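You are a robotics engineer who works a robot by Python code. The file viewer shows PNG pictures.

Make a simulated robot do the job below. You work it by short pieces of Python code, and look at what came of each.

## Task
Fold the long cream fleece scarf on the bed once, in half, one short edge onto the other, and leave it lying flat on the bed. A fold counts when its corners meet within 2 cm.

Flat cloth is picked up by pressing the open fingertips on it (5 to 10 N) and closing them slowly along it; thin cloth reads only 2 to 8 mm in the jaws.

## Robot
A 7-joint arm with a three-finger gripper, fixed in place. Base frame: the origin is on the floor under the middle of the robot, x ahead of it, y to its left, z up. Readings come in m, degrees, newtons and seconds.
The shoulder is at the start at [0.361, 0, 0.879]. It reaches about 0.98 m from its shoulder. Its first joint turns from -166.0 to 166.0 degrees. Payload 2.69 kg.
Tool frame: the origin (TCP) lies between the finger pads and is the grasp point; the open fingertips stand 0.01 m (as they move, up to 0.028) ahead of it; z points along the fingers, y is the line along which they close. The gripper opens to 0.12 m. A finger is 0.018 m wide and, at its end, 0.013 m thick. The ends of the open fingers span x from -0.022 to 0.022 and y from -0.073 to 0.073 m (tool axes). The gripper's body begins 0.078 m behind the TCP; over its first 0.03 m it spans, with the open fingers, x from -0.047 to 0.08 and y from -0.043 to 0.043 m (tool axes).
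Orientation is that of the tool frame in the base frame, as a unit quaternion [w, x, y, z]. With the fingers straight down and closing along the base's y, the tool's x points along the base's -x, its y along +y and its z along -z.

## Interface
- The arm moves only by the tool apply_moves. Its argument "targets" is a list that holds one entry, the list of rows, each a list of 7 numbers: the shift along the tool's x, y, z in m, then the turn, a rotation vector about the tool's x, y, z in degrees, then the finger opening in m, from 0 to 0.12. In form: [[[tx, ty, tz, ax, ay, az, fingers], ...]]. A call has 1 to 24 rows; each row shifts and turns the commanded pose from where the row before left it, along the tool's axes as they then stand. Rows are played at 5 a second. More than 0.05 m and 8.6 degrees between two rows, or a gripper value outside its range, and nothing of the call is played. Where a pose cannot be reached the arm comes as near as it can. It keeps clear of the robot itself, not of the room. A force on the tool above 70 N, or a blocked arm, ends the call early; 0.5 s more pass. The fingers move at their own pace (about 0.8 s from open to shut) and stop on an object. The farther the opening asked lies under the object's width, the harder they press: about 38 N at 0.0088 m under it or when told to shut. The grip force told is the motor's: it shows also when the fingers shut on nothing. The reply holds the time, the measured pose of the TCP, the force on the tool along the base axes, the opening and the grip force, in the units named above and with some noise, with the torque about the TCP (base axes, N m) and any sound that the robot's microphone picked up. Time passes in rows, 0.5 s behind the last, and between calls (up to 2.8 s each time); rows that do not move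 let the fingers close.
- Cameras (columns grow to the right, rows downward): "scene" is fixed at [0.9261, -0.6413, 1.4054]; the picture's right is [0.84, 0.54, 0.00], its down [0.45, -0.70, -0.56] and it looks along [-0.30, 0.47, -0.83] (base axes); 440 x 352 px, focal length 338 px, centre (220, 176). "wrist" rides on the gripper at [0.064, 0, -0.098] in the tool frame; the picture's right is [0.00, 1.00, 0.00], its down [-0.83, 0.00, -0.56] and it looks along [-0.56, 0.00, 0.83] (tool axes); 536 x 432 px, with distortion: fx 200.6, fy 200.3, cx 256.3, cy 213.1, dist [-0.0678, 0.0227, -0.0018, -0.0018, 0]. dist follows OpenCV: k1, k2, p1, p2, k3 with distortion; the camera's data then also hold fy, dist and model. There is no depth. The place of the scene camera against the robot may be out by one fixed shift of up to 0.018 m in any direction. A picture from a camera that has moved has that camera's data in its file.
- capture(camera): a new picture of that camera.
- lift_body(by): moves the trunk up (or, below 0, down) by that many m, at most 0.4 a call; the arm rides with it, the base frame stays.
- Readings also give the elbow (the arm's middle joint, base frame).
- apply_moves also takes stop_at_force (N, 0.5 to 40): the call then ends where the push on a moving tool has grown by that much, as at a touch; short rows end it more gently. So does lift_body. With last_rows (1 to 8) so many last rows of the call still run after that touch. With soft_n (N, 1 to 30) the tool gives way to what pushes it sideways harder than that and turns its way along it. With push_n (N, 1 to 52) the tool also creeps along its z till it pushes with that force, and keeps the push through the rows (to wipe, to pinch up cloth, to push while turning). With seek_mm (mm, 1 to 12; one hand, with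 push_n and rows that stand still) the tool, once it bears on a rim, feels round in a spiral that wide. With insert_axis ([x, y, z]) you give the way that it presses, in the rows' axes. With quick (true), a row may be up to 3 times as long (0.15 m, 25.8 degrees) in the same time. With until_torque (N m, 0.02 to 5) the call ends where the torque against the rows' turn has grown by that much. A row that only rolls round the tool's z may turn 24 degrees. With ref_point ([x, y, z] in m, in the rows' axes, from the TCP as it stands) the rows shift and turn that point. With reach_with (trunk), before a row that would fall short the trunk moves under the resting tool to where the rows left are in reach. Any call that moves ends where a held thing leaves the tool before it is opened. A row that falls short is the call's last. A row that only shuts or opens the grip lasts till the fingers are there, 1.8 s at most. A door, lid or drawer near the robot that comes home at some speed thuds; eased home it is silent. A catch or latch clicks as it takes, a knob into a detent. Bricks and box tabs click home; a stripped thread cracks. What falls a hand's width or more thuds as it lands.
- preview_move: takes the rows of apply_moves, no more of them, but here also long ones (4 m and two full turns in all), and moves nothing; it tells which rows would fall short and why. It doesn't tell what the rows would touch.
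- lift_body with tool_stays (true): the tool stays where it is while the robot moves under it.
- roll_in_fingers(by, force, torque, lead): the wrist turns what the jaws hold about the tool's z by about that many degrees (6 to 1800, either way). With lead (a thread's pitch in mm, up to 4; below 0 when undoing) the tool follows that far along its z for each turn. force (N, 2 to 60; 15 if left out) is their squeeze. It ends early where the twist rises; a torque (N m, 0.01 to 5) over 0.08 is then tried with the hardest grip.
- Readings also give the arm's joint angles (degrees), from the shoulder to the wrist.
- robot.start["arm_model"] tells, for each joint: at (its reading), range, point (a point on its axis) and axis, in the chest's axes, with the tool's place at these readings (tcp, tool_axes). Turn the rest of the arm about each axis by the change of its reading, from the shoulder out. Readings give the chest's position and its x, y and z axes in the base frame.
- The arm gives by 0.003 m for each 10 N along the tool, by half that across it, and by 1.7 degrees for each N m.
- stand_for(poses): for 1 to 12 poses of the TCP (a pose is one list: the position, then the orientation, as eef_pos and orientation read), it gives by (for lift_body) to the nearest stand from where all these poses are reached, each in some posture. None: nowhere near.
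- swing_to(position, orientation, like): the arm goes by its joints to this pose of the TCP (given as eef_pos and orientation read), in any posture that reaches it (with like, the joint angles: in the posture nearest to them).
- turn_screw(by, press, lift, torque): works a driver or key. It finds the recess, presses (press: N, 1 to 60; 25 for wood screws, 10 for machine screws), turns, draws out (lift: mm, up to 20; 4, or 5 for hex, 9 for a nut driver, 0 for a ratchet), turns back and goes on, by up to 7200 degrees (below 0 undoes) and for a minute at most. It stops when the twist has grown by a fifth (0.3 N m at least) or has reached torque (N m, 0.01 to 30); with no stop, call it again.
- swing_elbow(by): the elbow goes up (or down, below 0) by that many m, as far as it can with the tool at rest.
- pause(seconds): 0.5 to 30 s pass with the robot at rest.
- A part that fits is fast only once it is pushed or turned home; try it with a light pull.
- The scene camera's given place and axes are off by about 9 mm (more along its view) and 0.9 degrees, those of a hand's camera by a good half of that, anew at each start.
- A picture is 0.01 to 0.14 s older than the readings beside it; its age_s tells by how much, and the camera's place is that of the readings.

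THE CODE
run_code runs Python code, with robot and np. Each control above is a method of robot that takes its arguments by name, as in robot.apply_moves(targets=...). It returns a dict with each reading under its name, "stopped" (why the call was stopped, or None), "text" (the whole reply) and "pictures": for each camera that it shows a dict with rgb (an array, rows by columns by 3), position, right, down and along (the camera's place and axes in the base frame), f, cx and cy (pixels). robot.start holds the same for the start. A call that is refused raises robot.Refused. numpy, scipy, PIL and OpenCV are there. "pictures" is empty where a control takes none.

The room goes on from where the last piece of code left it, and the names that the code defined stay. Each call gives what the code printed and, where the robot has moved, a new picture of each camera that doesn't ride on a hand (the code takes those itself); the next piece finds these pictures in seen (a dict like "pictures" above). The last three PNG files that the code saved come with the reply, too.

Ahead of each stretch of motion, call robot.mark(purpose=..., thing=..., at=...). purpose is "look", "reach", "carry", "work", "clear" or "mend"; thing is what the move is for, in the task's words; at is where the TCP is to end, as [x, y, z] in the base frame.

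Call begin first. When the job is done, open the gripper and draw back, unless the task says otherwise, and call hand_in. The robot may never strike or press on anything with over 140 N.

Request:
begin()

```text
The code runs in /workdir/runs/start0.
time: 0.0
eef_pos: [0.4323, -0.2749, 0.7791]
orientation: [-0.001, 0.0, 1.0, 0.0]
wrist_force: [0.3, 0.2, -0.5]
moment: [0.01, -0.01, 0.02]
width: 0.1201
grip_force: 0.0
joint angles: [92.2, 0.8, 16.9, 142.1, -0.4, 37.1, -75.0]
elbow: [0.3694, -0.0451, 1.2703]
trunk travel left (down, up): [-0.175, 0.411]
chest position: [0.3626, -0.0009, 0.8777]
chest axes: [[1.0, 0.0, -0.001], [0.0, 1.0, 0.0002], [0.001, -0.0002, 1.0]]
at 0 s; pictures: scene
```

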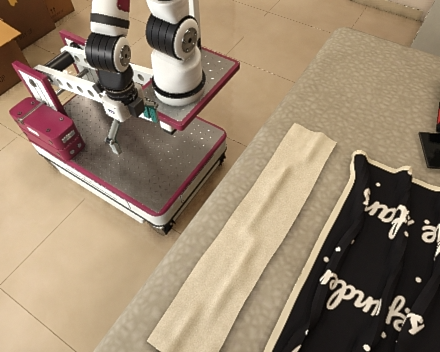

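```python
from PIL import Image
import cv2
s=robot.start
for k,v in s.items():
    if k not in('pictures',): print(k,':',v)
for k,v in s['pictures'].items():
    print(k,{a:b for a,b in v.items() if a!='rgb'})
p=robot.capture(camera='scene'); w=robot.capture(camera='wrist')
print(p['text']);print(w['text'])
sc=p['pictures']['scene']; wr=w['pictures']['wrist']
print({a:b for a,b in wr.items() if a!='rgb'})
Image.fromarray(sc['rgb']).resize((1320,1056),Image.LANCZOS).save('s.png')
Image.fromarray(wr['rgb']).resize((1072,864),Image.LANCZOS).save('w.png')
```

```text
stopped : None
text : time: 0.0
eef_pos: [0.4323, -0.2749, 0.7791]
orientation: [-0.001, 0.0, 1.0, 0.0]
wrist_force: [0.3, 0.2, -0.5]
moment: [0.01, -0.01, 0.02]
width: 0.1201
grip_force: 0.0
joint angles: [92.2, 0.8, 16.9, 142.1, -0.4, 37.1, -75.0]
elbow: [0.3694, -0.0451, 1.2703]
trunk travel left (down, up): [-0.175, 0.411]
chest position: [0.3626, -0.0009, 0.8777]
chest axes: [[1.0, 0.0, -0.001], [0.0, 1.0, 0.0002], [0.001, -0.0002, 1.0]]
time : 0.0
eef_pos : [0.4323, -0.2749, 0.7791]
orientation : [-0.001, 0.0, 1.0, 0.0]
wrist_force : [0.3, 0.2, -0.5]
moment : [0.01, -0.01, 0.02]
width : 0.1201
grip_force : 0.0
joint angles : [92.2, 0.8, 16.9, 142.1, -0.4, 37.1, -75.0]
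elbow : [0.3694, -0.0451, 1.2703]
trunk travel left (down, up) : [-0.175, 0.411]
chest position : [0.3626, -0.0009, 0.8777]
chest axes : [[1.0, 0.0, -0.001], [0.0, 1.0, 0.0002], [0.001, -0.0002, 1.0]]
arm_model : {'at': [92.16, 0.77, 16.88, 142.13, -0.37, 37.14, -74.97], 'range': [[-164.0, 164.0], [-84.0, 118.0], [-147.0, 147.0], [2.0, 147.0], [-164.0, 164.0], [-115.0, 115.0], [-172.0, 172.0]], 'point': [[-0.0007, 0.0002, -0.1562], [-0.0009, 0.0002, 0.0016], [-0.001, -0.0014, 0.1193], [0.0083, -0.0422, 0.3933], [0.0335, -0.1369, 0.3279], [0.0707, -0.2748, 0.1394], [0.0708, -0.2749, 0.0694]], 'axis': [[0.001, -0.0002, -1.0], [0.9993, -0.0376, 0.001], [-0.0015, -0.0132, 0.9999], [0.9671, 0.2542, 0.0048], [0.1573, -0.5833, -0.7969], [0.9658, 0.2592, 0.0008], [0.0009, -0.0003, -1.0]], 'slides': [False, False, False, False, False, False, False], 'tcp': [0.0709, -0.2749, -0.096], 'tool_axes': [[-1.0, 0.0001, -0.0009], [0.0001, 1.0, -0.0003], [0.0009, -0.0003, -1.0]]}
scene {'position': array([ 0.9261, -0.6413,  1.4054]), 'right': array([0.8443, 0.5359, 0.    ]), 'down': array([ 0.4453, -0.7015, -0.5564]), 'along': array([-0.2982,  0.4698, -0.8309]), 'f': 338.1, 'cx': 220.0, 'cy': 176.0, 'age_s': 0.094}
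wrist {'position': array([ 0.3694, -0.2758,  0.8779]), 'right': array([-5.e-03,  1.e+00, -7.e-04]), 'down': array([0.8319, 0.0045, 0.5549]), 'along': array([ 0.5549,  0.0021, -0.8319]), 'f': 200.6, 'cx': 256.3, 'cy': 213.1, 'fy': 200.3, 'dist': array([-0.0678,  0.0227, -0.0018, -0.0018,  0.    ]), 'model': 'radial', 'age_s': 0.038}
taken
taken
{'position': array([ 0.3694, -0.2758,  0.8779]), 'right': array([-5.e-03,  1.e+00, -7.e-04]), 'down': array([0.8319, 0.0045, 0.5549]), 'along': array([ 0.5549,  0.0021, -0.8319]), 'f': 200.6, 'cx': 256.3, 'cy': 213.1, 'fy': 200.3, 'dist': array([-0.0678,  0.0227, -0.0018, -0.0018,  0.    ]), 'model': 'radial', 'age_s': 0.038}
at 0 s; pictures: s.png, w.png
```

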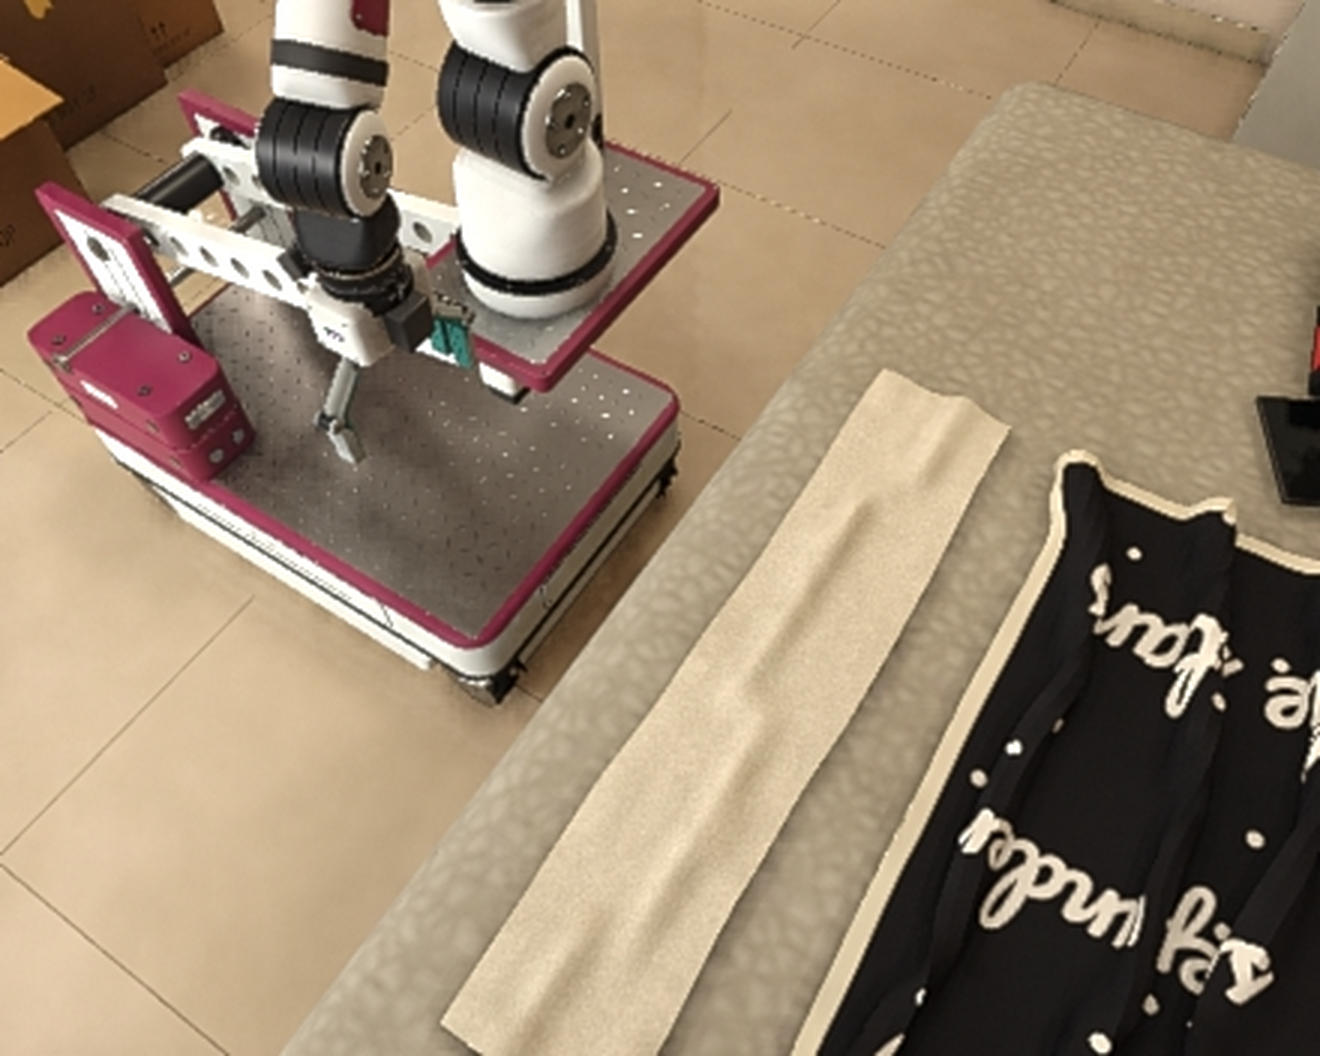

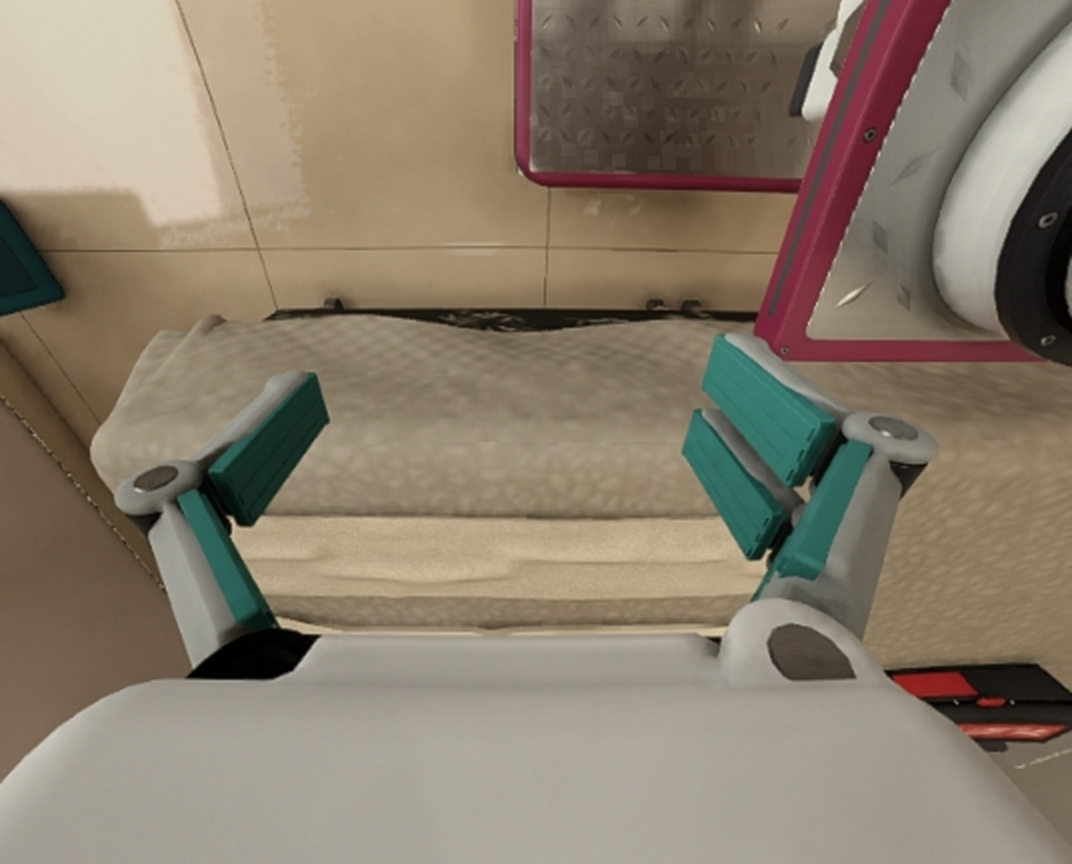

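```python
from scipy.spatial.transform import Rotation as R
def ray(c,u,v):
    if 'dist' in c:
        K=np.array([[c['f'],0,c['cx']],[0,c['fy'],c['cy']],[0,0,1]])
        x,y=cv2.undistortPointsIter(np.array([[[u,v]]],float),K,np.array(c['dist']),None,None,(3,100,1e-9))[0,0]
    else: x,y=(u-c['cx'])/c['f'],(v-c['cy'])/c['f']
    d=np.array(c['along'])+x*np.array(c['right'])+y*np.array(c['down'])
    return d/np.linalg.norm(d)
def onz(c,u,v,z):
    d=ray(c,u,v);o=np.array(c['position']);return o+d*(z-o[2])/d[2]
def proj(c,P):
    q=np.array(P,float)-c['position'];x,y,z=q@c['right'],q@c['down'],q@c['along'];x/=z;y/=z
    if 'dist' in c:
        k1,k2,p1,p2,k3=c['dist'];r=x*x+y*y;f=1+k1*r+k2*r*r+k3*r**3
        x,y=x*f+2*p1*x*y+p2*(r+2*x*x),y*f+p1*(r+2*y*y)+2*p2*x*y
        return np.array([c['cx']+c['f']*x,c['cy']+c['fy']*y])
    return np.array([c['cx']+c['f']*x,c['cy']+c['f']*y])
def crop(c,box,k,name):
    im=Image.fromarray(c['rgb']).crop(box);im.resize((im.width*k,im.height*k),Image.BICUBIC).save(name)
np.set_printoptions(precision=4,suppress=True)
def t3(u,v):return (u+.5)/3-.5,(v+.5)/3-.5
for z in(.45,.5,.55,.6,.65):
    print(z)
    for n,uv in dict(A=(885,369),B=(1011,429),C=(441,1022),e1=(700,640),e2=(800,790),e3=(655,1054),bededge=(620,610)).items():
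        print('  ',n,onz(sc,*t3(*uv),z))
    print('  w near',onz(wr,256,258.5,z),'far',onz(wr,256,298,z))
crop(sc,(270,105,380,185),10,'a.png');crop(sc,(130,280,260,352),9,'b.png')
crop(wr,(0,200,536,360),3,'c.png')
```

```text
0.45
   A [0.6921 0.2571 0.45  ]
   B [0.8636 0.2499 0.45  ]
   C [ 0.6963 -0.6304  0.45  ]
   e1 [ 0.6936 -0.1982  0.45  ]
   e2 [ 0.8595 -0.2855  0.45  ]
   e3 [ 0.864  -0.5529  0.45  ]
   bededge [ 0.6022 -0.2133  0.45  ]
  w near [ 0.8208 -0.2748  0.45  ] far [ 1.0275 -0.2737  0.45  ]
0.5
   A [0.7044 0.2101 0.5   ]
   B [0.8669 0.2032 0.5   ]
   C [ 0.7083 -0.6309  0.5   ]
   e1 [ 0.7058 -0.2214  0.5   ]
   e2 [ 0.863  -0.3041  0.5   ]
   e3 [ 0.8673 -0.5575  0.5   ]
   bededge [ 0.6191 -0.2357  0.5   ]
  w near [ 0.7681 -0.2749  0.5   ] far [ 0.9506 -0.274   0.5   ]
0.55
   A [0.7166 0.1631 0.55  ]
   B [0.8701 0.1566 0.55  ]
   C [ 0.7204 -0.6315  0.55  ]
   e1 [ 0.7179 -0.2445  0.55  ]
   e2 [ 0.8665 -0.3228  0.55  ]
   e3 [ 0.8705 -0.5621  0.55  ]
   bededge [ 0.6361 -0.2581  0.55  ]
  w near [ 0.7153 -0.275   0.55  ] far [ 0.8737 -0.2742  0.55  ]
0.6
   A [0.7289 0.1161 0.6   ]
   B [0.8734 0.11   0.6   ]
   C [ 0.7324 -0.6321  0.6   ]
   e1 [ 0.7301 -0.2677  0.6   ]
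   e2 [ 0.8699 -0.3414  0.6   ]
   e3 [ 0.8738 -0.5668  0.6   ]
   bededge [ 0.653  -0.2805  0.6   ]
  w near [ 0.6626 -0.2751  0.6   ] far [ 0.7968 -0.2745  0.6   ]
0.65
   A [0.7411 0.069  0.65  ]
   B [0.8767 0.0633 0.65  ]
   C [ 0.7444 -0.6327  0.65  ]
   e1 [ 0.7423 -0.2909  0.65  ]
   e2 [ 0.8734 -0.36    0.65  ]
   e3 [ 0.877  -0.5714  0.65  ]
   bededge [ 0.67   -0.3029  0.65  ]
  w near [ 0.6098 -0.2752  0.65  ] far [ 0.7199 -0.2747  0.65  ]
at 0 s; pictures: a.png, b.png, c.png
```

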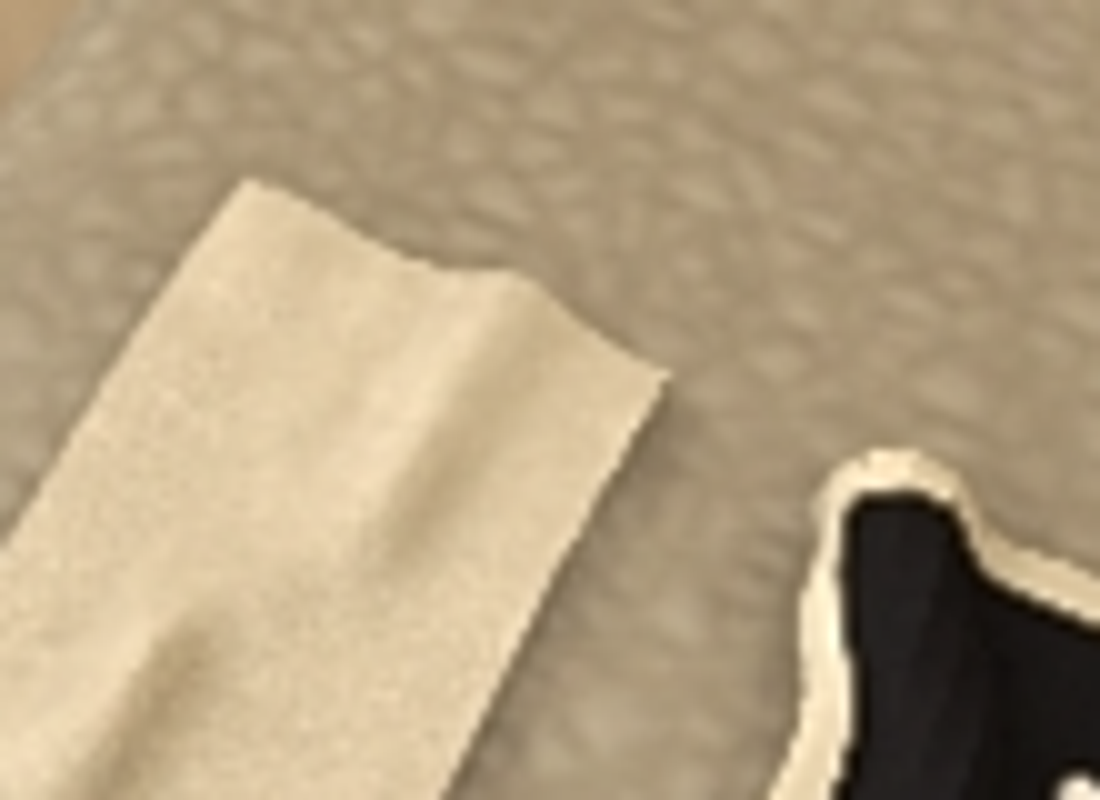

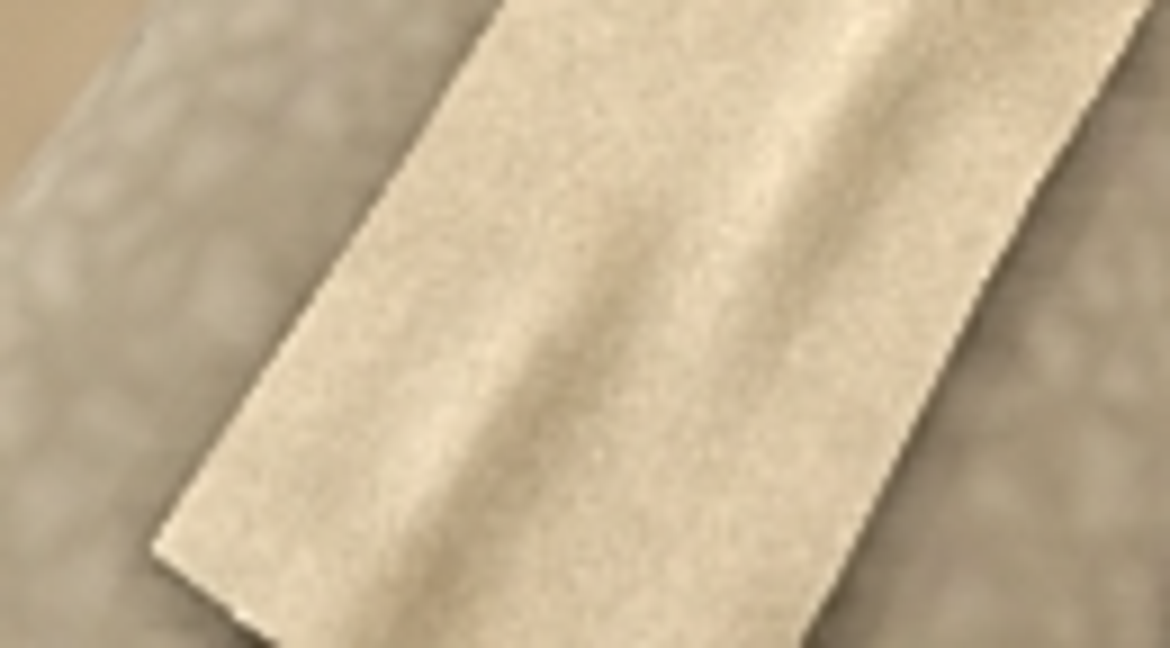

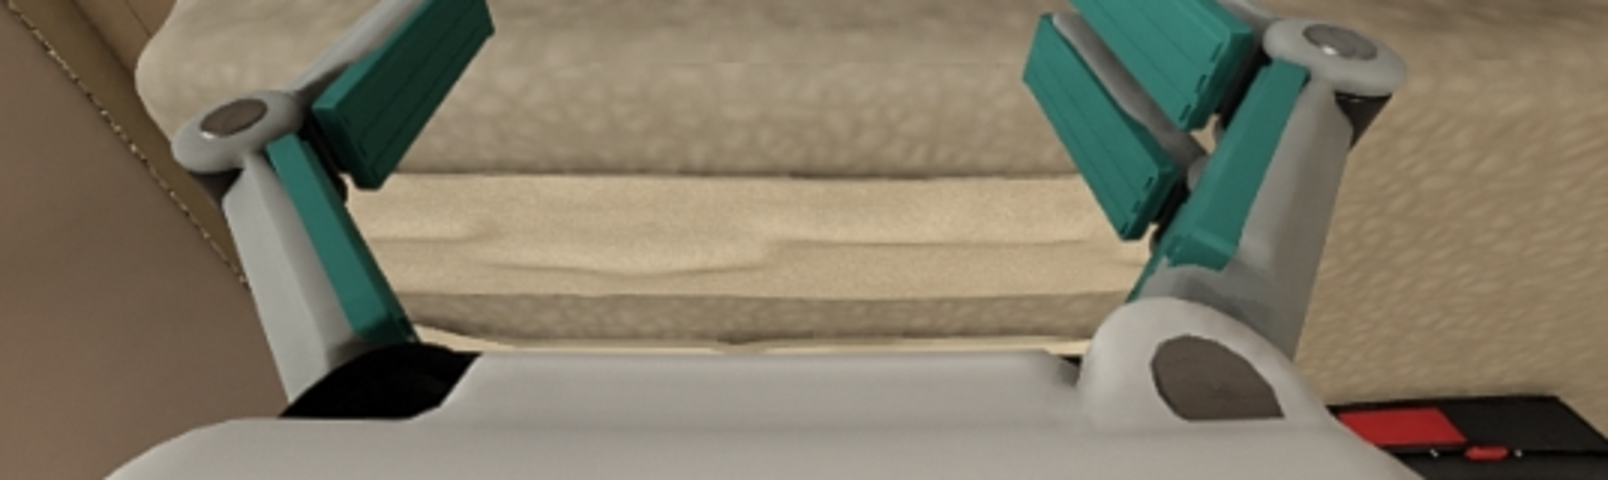

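```python
def rot_of(r):
    w,x,y,z=r['orientation'];return R.from_quat([x,y,z,w])
R0=R.from_matrix(np.array([[-1,0,0],[0,1,0],[0,0,-1.]]))
def rows_for(p0,r0,poses):
    rows=[];p=np.array(p0,float);r=r0
    for P,Q,g in poses:
        rows.append([*map(float,r.inv().apply(np.array(P)-p)),*map(float,(r.inv()*Q).as_rotvec(degrees=True)),float(g)])
        p=np.array(P,float);r=Q
    return rows
def ease(t):return 0.5-0.5*np.cos(np.pi*t)
def line(p0,r0,g0,p1,r1,g1,n):
    dv=(r0.inv()*r1).as_rotvec();out=[]
    for i in range(1,n+1):
        t=ease(i/n);out.append((np.array(p0)+(np.array(p1)-np.array(p0))*t,r0*R.from_rotvec(dv*t),g0+(g1-g0)*t))
    return out
def show(r):
    print({k:r[k] for k in('time','eef_pos','orientation','wrist_force','moment','width','grip_force','stopped','joint angles') if k in r})
p0=np.array(s['eef_pos']);r0=rot_of(s)
tgt=np.array([0.795,-0.612,0.645])
ps=line(p0,r0,.12,tgt,R0,.06,18)
# keep high till over the bed
ps=[(np.array([P[0],P[1],p0[2]+(tgt[2]-p0[2])*ease((i+1)/18)**1.8]),Q,g) for i,(P,Q,g) in enumerate(ps)]
rows=rows_for(p0,r0,ps);print(max(np.linalg.norm(r[:3]) for r in rows))
print(robot.preview_move(targets=[rows])['text'])
robot.mark(purpose='reach',thing='right short edge of the cream fleece scarf',at=[0.795,-0.612,0.56])
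r=robot.apply_moves(targets=[rows]);print(r['text'])
w1=robot.capture(camera='wrist')['pictures']['wrist']
crop(w1,(0,0,536,432),2,'w.png')
```

```text
0.04487546177904088
would fall short: row 18 (row 18: the arm is stretched; short by 0.004 m and 0.0 degrees; no clear posture reaches the last pose from here; it does with the tool turned by [-11.0, -11.0, 0.0] degrees about the base axes; with reach_with the robot looks for a place from which the rows are in reach)
time: 4.7
eef_pos: [0.7945, -0.6081, 0.6502]
orientation: [-0.001, 0.0, 1.0, -0.001]
wrist_force: [0.0, 0.0, -0.2]
moment: [0.01, 0.01, 0.02]
width: 0.0598
grip_force: 0.2
joint angles: [55.2, 84.7, 8.1, 9.6, -8.2, 85.7, -53.8]
elbow: [0.59, -0.3253, 0.877]
out of reach, approached as far as the arm can: row 17 (row 17: the arm is stretched; short by 0.004 m and 0.0 degrees)
joints allow a turn about the tool's z of: [220.0, -120.0]
trunk travel left (down, up): [-0.175, 0.411]
chest position: [0.3621, -0.0013, 0.8767]
chest axes: [[1.0, 0.0, -0.0014], [0.0, 1.0, 0.0011], [0.0014, -0.0011, 1.0]]
at 5 s; pictures: scene, w.png
```

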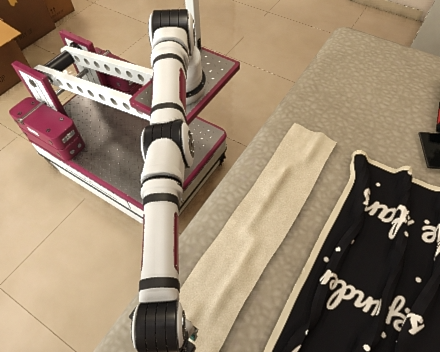

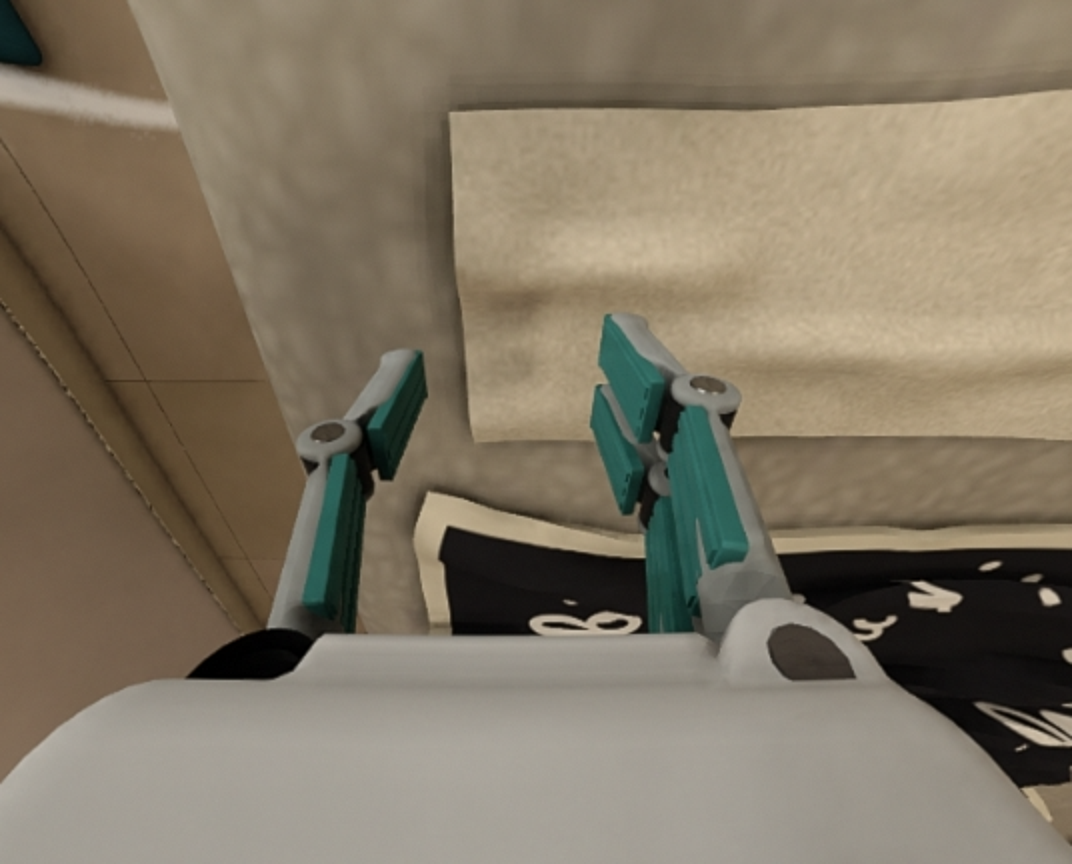

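```python
def t2(u,v):return (u+.5)/2-.5,(v+.5)/2-.5
for z in (.54,.55,.56):
    print(z,'C',onz(w1,*t2(449,112),z),'D',onz(w1,*t2(474,442),z),'mid',onz(w1,*t2(458,280),z),'Cscene',onz(sc,*t3(441,1022),z))
def quat(Q):
    x,y,z,w=Q.as_quat();return [float(w),float(x),float(y),float(z)]
def Rx(a):return R.from_rotvec([a,0,0],degrees=True)
for P in ([0.795,-0.612,0.57],[0.795,-0.62,0.57],[0.795,-0.60,0.57],[0.795,-0.59,0.57]):
    try: print(P,robot.stand_for(poses=[P+quat(R0)])['text'])
    except Exception as e: print(e)
print(robot.stand_for(poses=[[0.795,-0.612,0.57]+quat(R0),[0.795,-0.24,0.9]+quat(R0),[0.795,0.13,0.57]+quat(Rx(-45)*R0)])['text'])
cur=r
for P in ([0.795,-0.612,0.57],[0.795,-0.60,0.57],[0.79,-0.605,0.57]):
    print(robot.preview_move(targets=[rows_for(cur['eef_pos'],rot_of(cur),[(P,R0,.05)])])['text'])
crop(w1,(200,40,400,240),5,'a.png')
```

```text
0.54 C [ 0.7086 -0.6348  0.54  ] D [ 0.8791 -0.6325  0.54  ] mid [ 0.778  -0.6357  0.54  ] Cscene [ 0.718  -0.6314  0.54  ]
0.55 C [ 0.7095 -0.6335  0.55  ] D [ 0.8719 -0.6313  0.55  ] mid [ 0.7757 -0.6343  0.55  ] Cscene [ 0.7204 -0.6315  0.55  ]
0.56 C [ 0.7105 -0.6322  0.56  ] D [ 0.8647 -0.6302  0.56  ] mid [ 0.7733 -0.633   0.56  ] Cscene [ 0.7228 -0.6316  0.56  ]
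[0.795, -0.612, 0.57] by: None
[0.795, -0.62, 0.57] by: None
[0.795, -0.6, 0.57] by: None
[0.795, -0.59, 0.57] by: None
by: None
would fall short: row 1 (row 1: the arm is stretched; short by 0.02 m and 0.0 degrees; the last pose is in reach with the trunk moved by -0.05 m; with reach_with the robot looks for a place from which the rows are in reach)
every row is in reach
every row is in reach
at 5 s; pictures: scene, a.png
```

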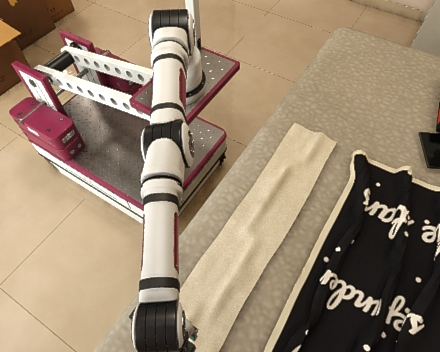

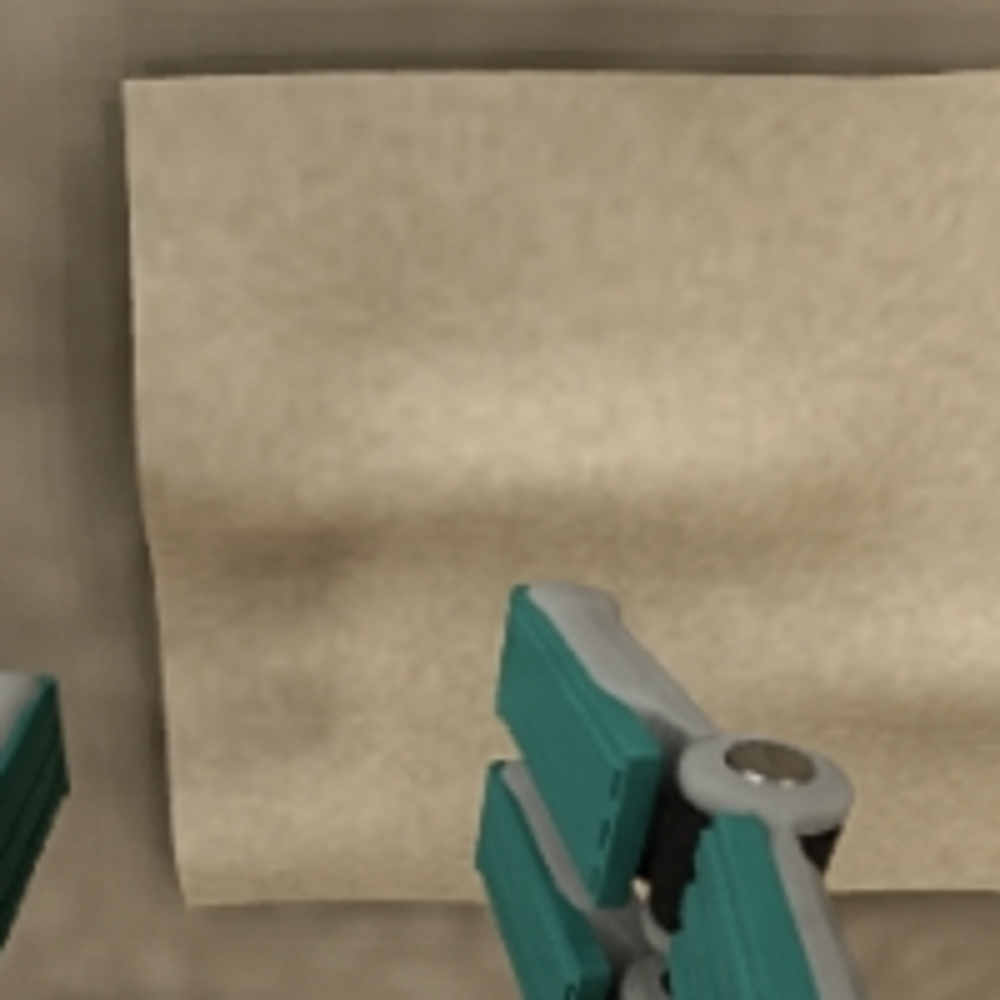

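```python
r=robot.lift_body(by=-0.05);print(r['text'])
w2=robot.capture(camera='wrist')['pictures']['wrist']
crop(w2,(0,0,536,432),2,'w.png')
print(w2['position'])
```

```text
time: 5.9
eef_pos: [0.7923, -0.6084, 0.5998]
orientation: [-0.001, 0.0, 1.0, 0.0]
wrist_force: [0.1, -0.6, 0.1]
moment: [-0.01, -0.02, -0.04]
width: 0.0598
grip_force: 0.1
joint angles: [55.1, 88.6, 2.4, 1.6, -2.4, 89.8, -55.0]
elbow: [0.5942, -0.3203, 0.8032]
trunk travel left (down, up): [-0.125, 0.461]
chest position: [0.3675, -0.0005, 0.8297]
chest axes: [[1.0, 0.0, -0.0013], [0.0, 1.0, 0.001], [0.0013, -0.001, 1.0]]
[ 0.7276 -0.6088  0.6997]
at 6 s; pictures: scene, w.png
```

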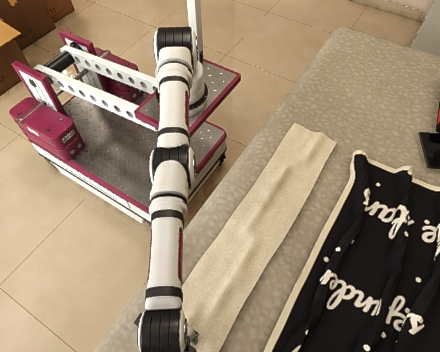

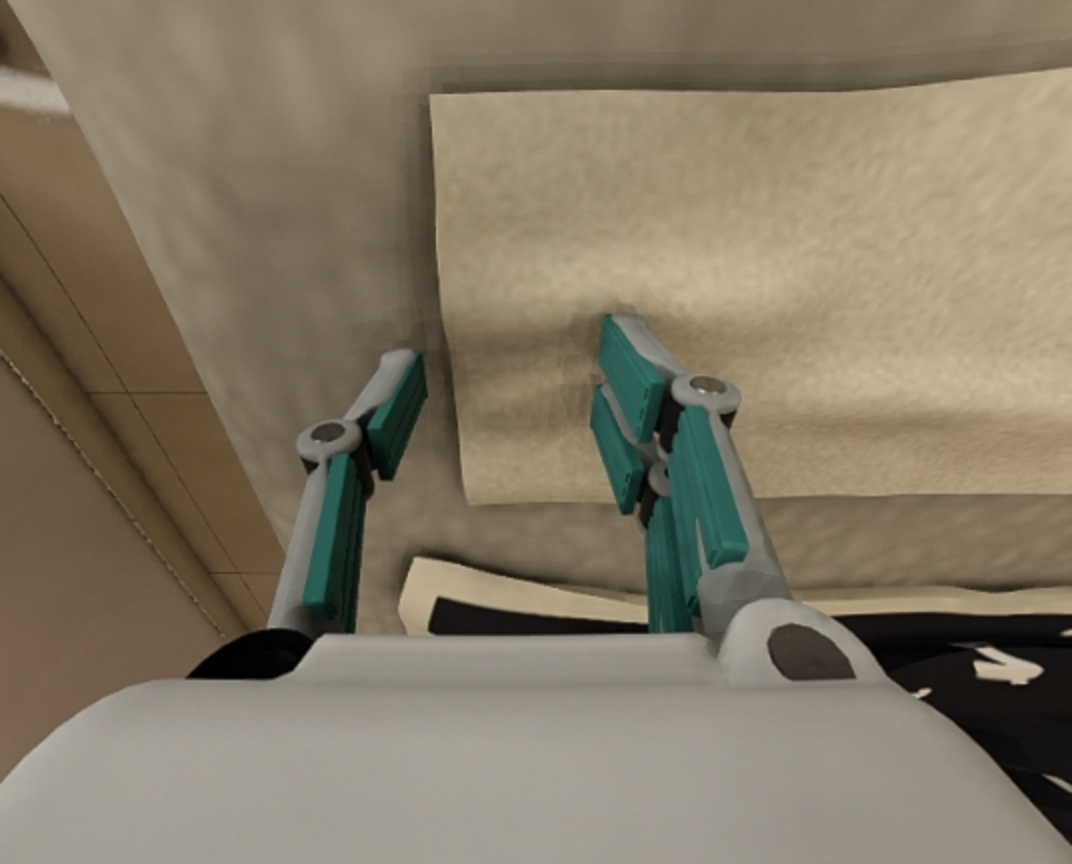

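```python
def tri(obs):
    A=np.zeros((3,3));b=np.zeros(3)
    for c,(u,v) in obs:
        d=ray(c,u,v);M=np.eye(3)-np.outer(d,d);A+=M;b+=M@c['position']
    return np.linalg.solve(A,b)
print('D',tri([(w1,t2(474,442)),(w2,t2(469,505))]))
for z in (.545,.55,.555):
    print(z,'C',onz(w2,*t2(430,94),z),'D',onz(w2,*t2(469,505),z),'mid',onz(w2,*t2(446,330),z))
am=s['arm_model']
def fk(q):
    pts=[np.array(p) for p in am['point']]+[np.array(am['tcp'])];ax=[np.array(a)/np.linalg.norm(a) for a in am['axis']]
    for i in range(7):
        Q=R.from_rotvec(ax[i]*np.radians(q[i]-am['at'][i]))
        for j in range(i+1,8):pts[j]=pts[i]+Q.apply(pts[j]-pts[i])
        for j in range(i+1,7):ax[j]=Q.apply(ax[j])
    return pts
for e in (0,2,5,8,10,12,15,20,25,30):
    q=list(r['joint angles']);q[3]=e;P=fk(q);print(e,np.linalg.norm(P[5]-P[1]))
cur=r
for P in ([0.790,-0.605,0.57],[0.790,-0.607,0.57],[0.790,-0.603,0.57]):
    ps=line(cur['eef_pos'],rot_of(cur),.06,P,R0,.04,5)
    ps+=line(P,R0,0,[0.79,-0.5,0.70],R0,0,8)
    print(robot.preview_move(targets=[rows_for(cur['eef_pos'],rot_of(cur),ps)])['text'])
```

```text
D [ 0.861  -0.6292  0.5651]
0.545 C [ 0.7086 -0.6341  0.545 ] D [ 0.881  -0.6318  0.545 ] mid [ 0.7841 -0.6355  0.545 ]
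0.55 C [ 0.7092 -0.6333  0.55  ] D [ 0.8761 -0.6311  0.55  ] mid [ 0.7822 -0.6346  0.55  ]
0.555 C [ 0.7098 -0.6325  0.555 ] D [ 0.8711 -0.6303  0.555 ] mid [ 0.7804 -0.6338  0.555 ]
0 0.7400265284888838
2 0.7412585941350194
5 0.7426847414180406
8 0.743603695180288
10 0.7439342280533402
12 0.7440389497108445
15 0.7437725846607677
20 0.7422001221966389
25 0.739219865784014
30 0.7348375496249515
would fall short: row 4, 7, 8, 9, 10, 11, 12 (row 4: joint 4 at its end (1 is at the shoulder); short by 0.008 m and 0.0 degrees; another posture of the arm reaches the last pose; with reach_with the robot looks for a place from which the rows are in reach)
would fall short: row 6, 7, 8, 9, 10, 11, 12 (row 6: joint 4 at its end (1 is at the shoulder); short by 0.007 m and 0.0 degrees; another posture of the arm reaches the last pose; with reach_with the robot looks for a place from which the rows are in reach)
would fall short: row 3, 6, 7, 8, 9, 10, 11, 12 (row 3: joint 4 at its end (1 is at the shoulder); short by 0.01 m and 0.0 degrees; another posture of the arm reaches the last pose; with reach_with the robot looks for a place from which the rows are in reach)
at 6 s; pictures: scene
```

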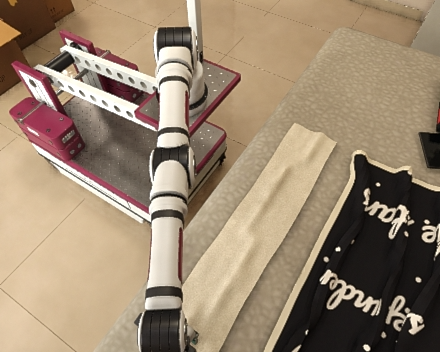

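```python
from scipy.optimize import least_squares
def fkfull(q,rd):
    pts=[np.array(p) for p in am['point']]+[np.array(am['tcp'])];ax=[np.array(a)/np.linalg.norm(a) for a in am['axis']]
    T=R.from_matrix(np.array(am['tool_axes']).T)
    for i in range(7):
        Q=R.from_rotvec(ax[i]*np.radians(q[i]-am['at'][i]))
        for j in range(i+1,8):pts[j]=pts[i]+Q.apply(pts[j]-pts[i])
        for j in range(i+1,7):ax[j]=Q.apply(ax[j])
        T=Q*T
    C=R.from_matrix(np.array(rd['chest axes']).T)
    return C.apply(pts[7])+rd['chest position'],C*T
q0=np.array(r['joint angles']);print(fkfull(q0,r)[0],r['eef_pos'])
goal=np.array([0.789,-0.605,0.60])
def res(q):
    P,T=fkfull(q,r);return np.r_[(P-goal)*1000,(T.inv()*R0).as_rotvec(degrees=True)*5,0.05*(q[2]-q0[2])]
qi=q0.copy();qi[3]=28;qi[1]-=12;qi[5]-=14
q1=least_squares(res,qi).x;print(q1)
for t in np.linspace(0,1,6):print(fkfull(q0+(q1-q0)*t,r)[0])
```

```text
[ 0.7909 -0.6076  0.6038] [0.7923, -0.6084, 0.5998]
[ 55.6011  76.9281   2.4     27.063   -2.4188  75.9951 -54.4693]
[ 0.7909 -0.6076  0.6038]
[ 0.7922 -0.6095  0.603 ]
[ 0.7927 -0.6102  0.6023]
[ 0.7923 -0.6097  0.6015]
[ 0.7911 -0.6079  0.6008]
[ 0.789 -0.605  0.6  ]
at 6 s; pictures: none, as the robot has not moved
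```

```python
robot.mark(purpose='mend',thing='elbow at its end stop, over the right short edge of the scarf',at=[0.789,-0.605,0.598])
r=robot.swing_to(position=[0.789,-0.605,0.598],orientation=quat(R0),like=[float(a) for a in q1]);print(r['text'])
w3=robot.capture(camera='wrist')['pictures']['wrist']
crop(w3,(0,0,536,432),2,'w.png')
cur=r
P=[0.789,-0.605,0.57]
ps=line(cur['eef_pos'],rot_of(cur),.06,P,R0,.04,5)
ps+=line(P,R0,0,[0.79,-0.5,0.70],R0,0,8)
print(robot.preview_move(targets=[rows_for(cur['eef_pos'],rot_of(cur),ps)])['text'])
```

```text
time: 7.4
eef_pos: [0.789, -0.6038, 0.599]
orientation: [-0.001, 0.0, 1.0, -0.001]
wrist_force: [0.5, -0.7, 0.4]
moment: [0.01, 0.06, -0.01]
width: 0.0598
grip_force: 0.1
joint angles: [56.0, 75.8, 3.8, 29.0, -3.9, 75.1, -54.0]
elbow: [0.5871, -0.3231, 0.8915]
trunk travel left (down, up): [-0.125, 0.461]
chest position: [0.3678, -0.0019, 0.8282]
chest axes: [[1.0, 0.0, -0.0013], [0.0, 1.0, 0.001], [0.0013, -0.001, 1.0]]
every row is in reach
at 7 s; pictures: scene, w.png
```

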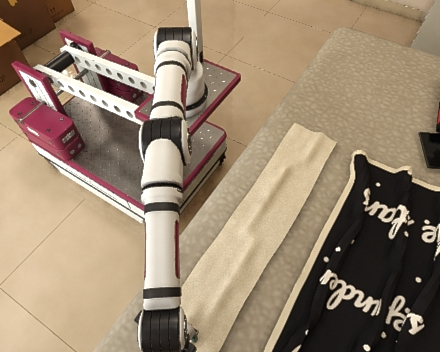

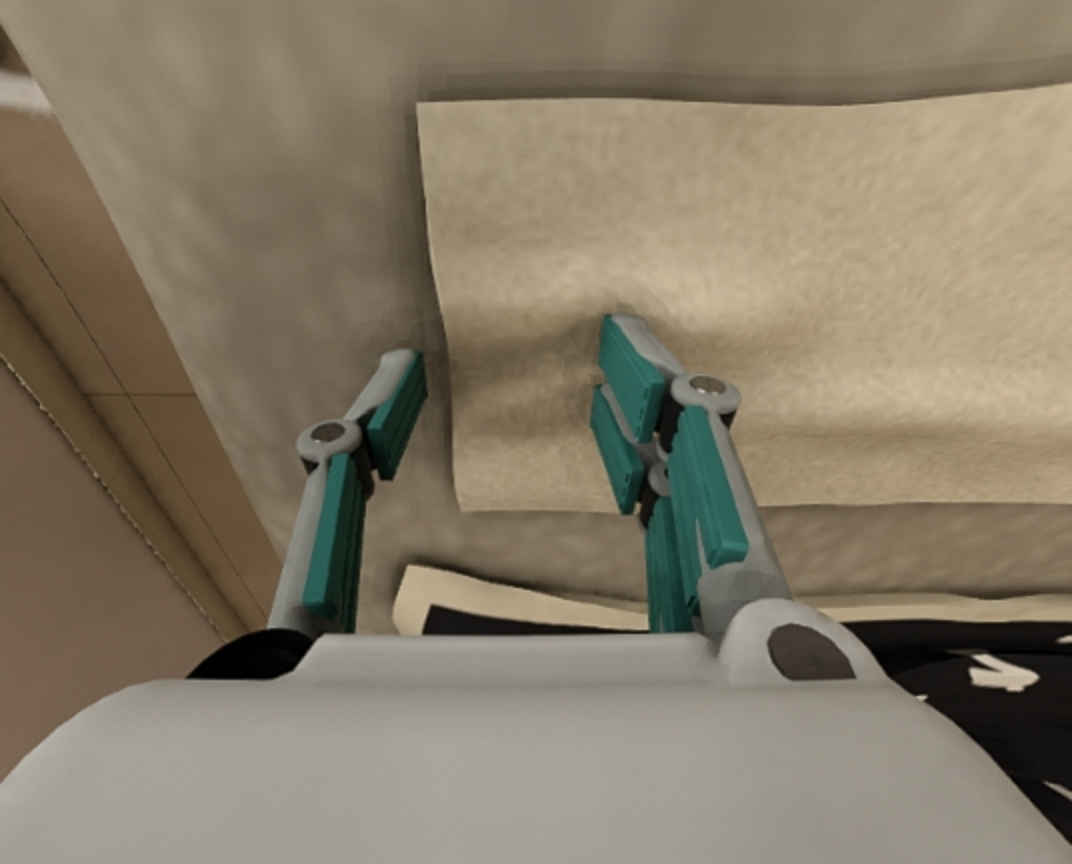

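```python
robot.mark(purpose='reach',thing='right short edge of the cream fleece scarf',at=[0.789,-0.604,0.58])
rows=[[0,0,0.001,0,0,0,0.04],[0,0,0.002,0,0,0,0.04]]+[[0,0,0.003,0,0,0,0.04]]*11
r=robot.apply_moves(targets=[rows],stop_at_force=4);print(r['text'])
w4=robot.capture(camera='wrist')['pictures']['wrist']
crop(w4,(130,20,400,300),4,'w.png')
```

```text
time: 8.9
eef_pos: [0.7891, -0.6046, 0.5925]
orientation: [-0.001, 0.0, 1.0, 0.0]
wrist_force: [-0.6, -0.4, 3.1]
moment: [-0.02, 0.01, -0.03]
width: 0.0402
grip_force: 0.1
joint angles: [56.0, 76.4, 3.8, 28.8, -3.9, 74.9, -54.0]
elbow: [0.5877, -0.3226, 0.8848]
joints allow a turn about the tool's z of: [230.0, -120.0]
trunk travel left (down, up): [-0.126, 0.46]
chest position: [0.3678, -0.0018, 0.8283]
chest axes: [[1.0, 0.0, -0.0013], [0.0, 1.0, 0.001], [0.0013, -0.001, 1.0]]
stopped in row 5: the force on the tool changed by as much as was asked; the commanded pose now lies on the row's line, as far along as the tool got
at 9 s; pictures: scene, w.png
```

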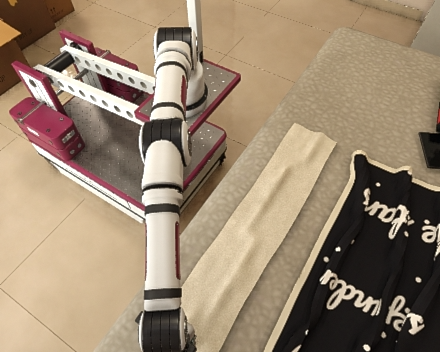

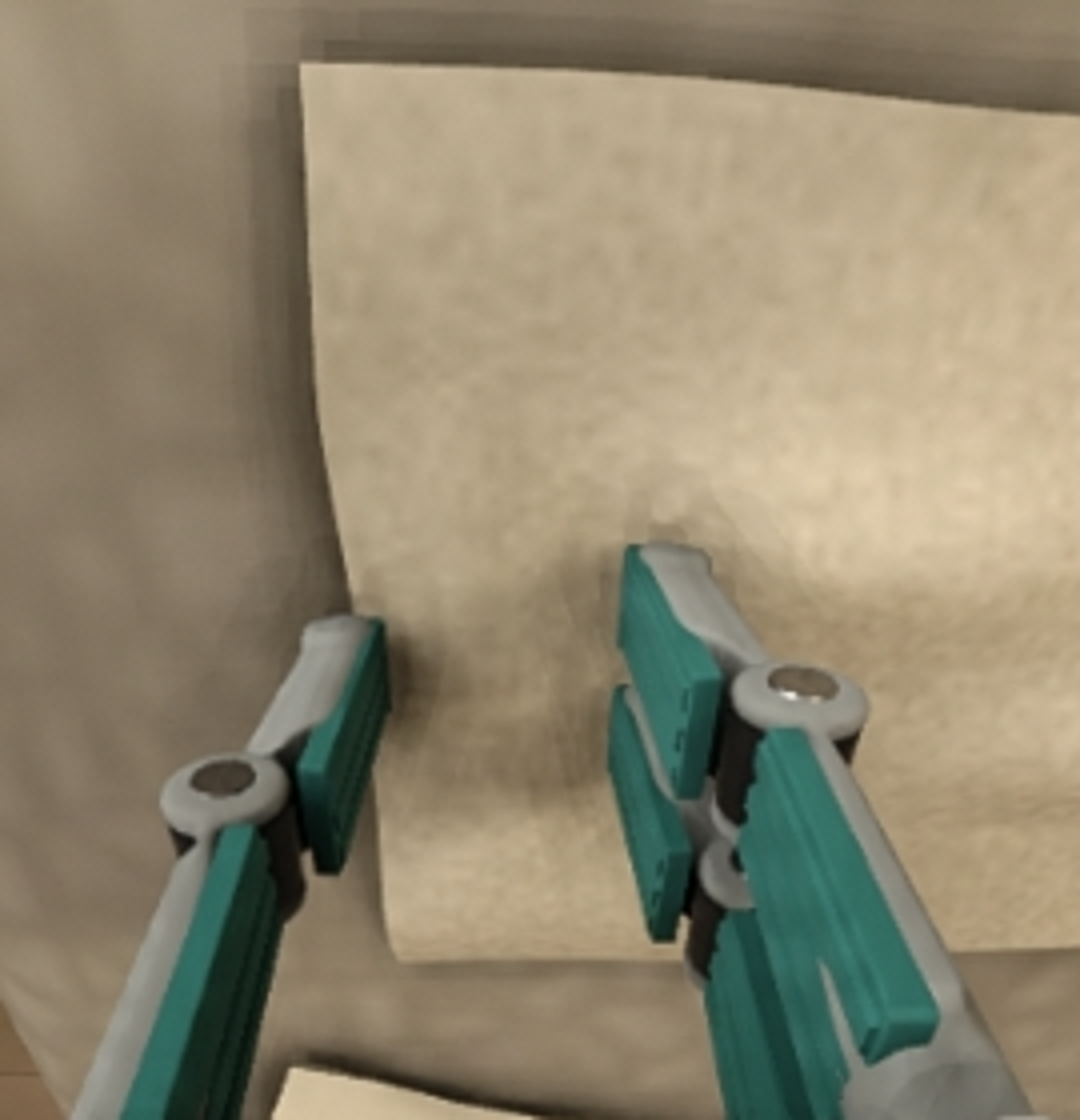

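```python
robot.mark(purpose='reach',thing='pinch up the right short edge of the cream fleece scarf',at=[0.789,-0.604,0.592])
gs=[0.04,0.04,0.04]+list(np.arange(0.036,-0.001,-0.004))+[0,0]
rows=[[0,0,0,0,0,0,float(max(g,0))] for g in gs]
r=robot.apply_moves(targets=[rows],push_n=7);print(r['text'])
w5=robot.capture(camera='wrist')['pictures']['wrist']
crop(w5,(130,20,400,300),4,'w.png')
```

```text
time: 17.8
eef_pos: [0.7891, -0.6055, 0.5909]
orientation: [0.0, -0.003, 1.0, 0.002]
wrist_force: [1.5, 1.7, 6.3]
mean force: [0.35, 1.45, 6.83]
moment: [0.07, -0.03, 0.01]
width: 0.0049
grip_force: 7.3
joint angles: [56.1, 77.0, 4.0, 27.8, -3.8, 75.3, -54.5]
elbow: [0.5886, -0.32, 0.8846]
joints allow a turn about the tool's z of: [230.0, -120.0]
trunk travel left (down, up): [-0.126, 0.46]
chest position: [0.3677, -0.0016, 0.8283]
chest axes: [[1.0, 0.0, -0.0011], [0.0, 1.0, 0.0008], [0.0011, -0.0008, 1.0]]
at 18 s; pictures: scene, w.png
```

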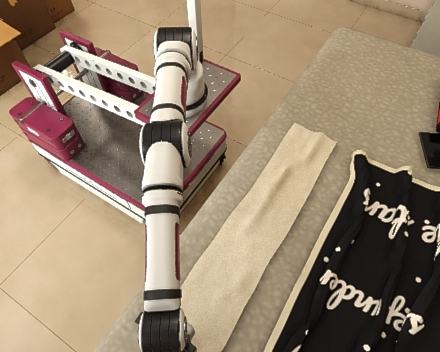

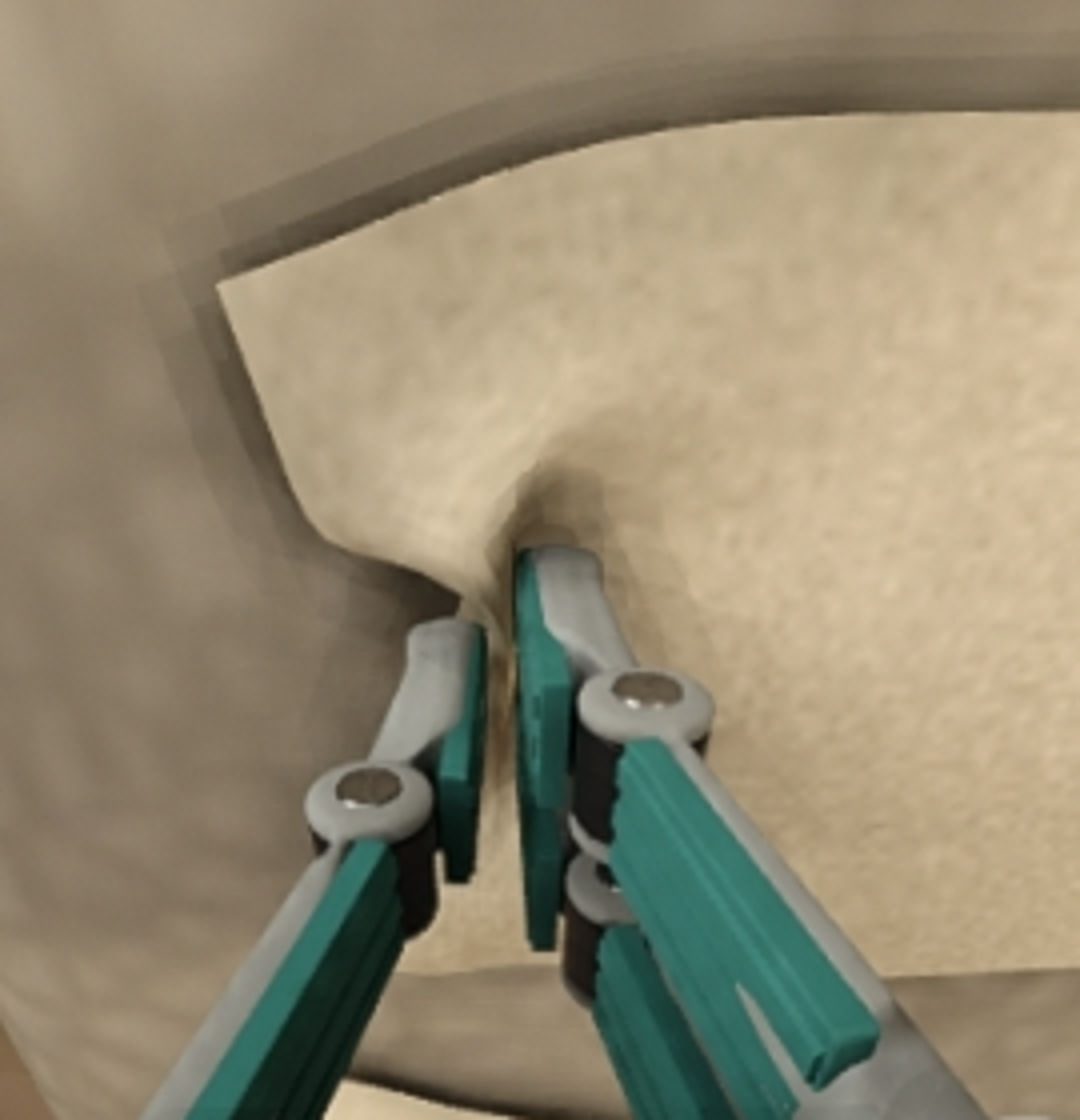

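```python
ZB=0.565;TIP=0.027
def pose_tip(F,a):
    Q=Rx(a)*R0;return np.array(F)-TIP*Q.apply([0,0,1]),Q
y0=r['eef_pos'][1];S=0.725;H=0.33
def arc(u):  # u 0..1 over the whole fold
    return np.array([0.789,y0+S*u,ZB+H*np.sin(np.pi*u)]),-45*min(1,u/0.85)
n=22;ps=[]
for i in range(1,n+1):
    F,a=arc(0.5*ease(i/n));P,Q=pose_tip(F,a);ps.append((P,Q,0.0))
rows=rows_for(r['eef_pos'],rot_of(r),ps);print(max(np.linalg.norm(x[:3]) for x in rows))
pv=robot.preview_move(targets=[rows])['text'];print(pv)
if 'every row' in pv:
    robot.mark(purpose='work',thing='fold the cream fleece scarf: carry its right short edge over to the left one',at=[0.789,0.139,0.604])
    r=robot.apply_moves(targets=[rows]);print(r['text'])
    w6=robot.capture(camera='wrist')['pictures']['wrist'];s6=robot.capture(camera='scene')['pictures']['scene']
    crop(w6,(0,0,536,432),2,'w.png');crop(s6,(0,0,440,352),3,'s.png')
```

```text
0.03922596266675914
every row is in reach
time: 23.0
eef_pos: [0.7918, -0.228, 0.9145]
orientation: [0.001, 0.003, 0.973, -0.229]
wrist_force: [0.4, 0.3, 0.3]
moment: [0.03, 0.0, 0.01]
width: 0.0046
grip_force: 5.9
joint angles: [16.3, 9.3, 0.1, 100.8, -28.3, 65.0, -4.7]
elbow: [0.4644, -0.0279, 1.2102]
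joints allow a turn about the tool's z of: [180.0, -170.0]
trunk travel left (down, up): [-0.126, 0.46]
chest position: [0.3678, 0.0001, 0.8278]
chest axes: [[1.0, 0.0, -0.0013], [0.0, 1.0, 0.0001], [0.0013, -0.0001, 1.0]]
at 23 s; pictures: scene, w.png, s.png
```

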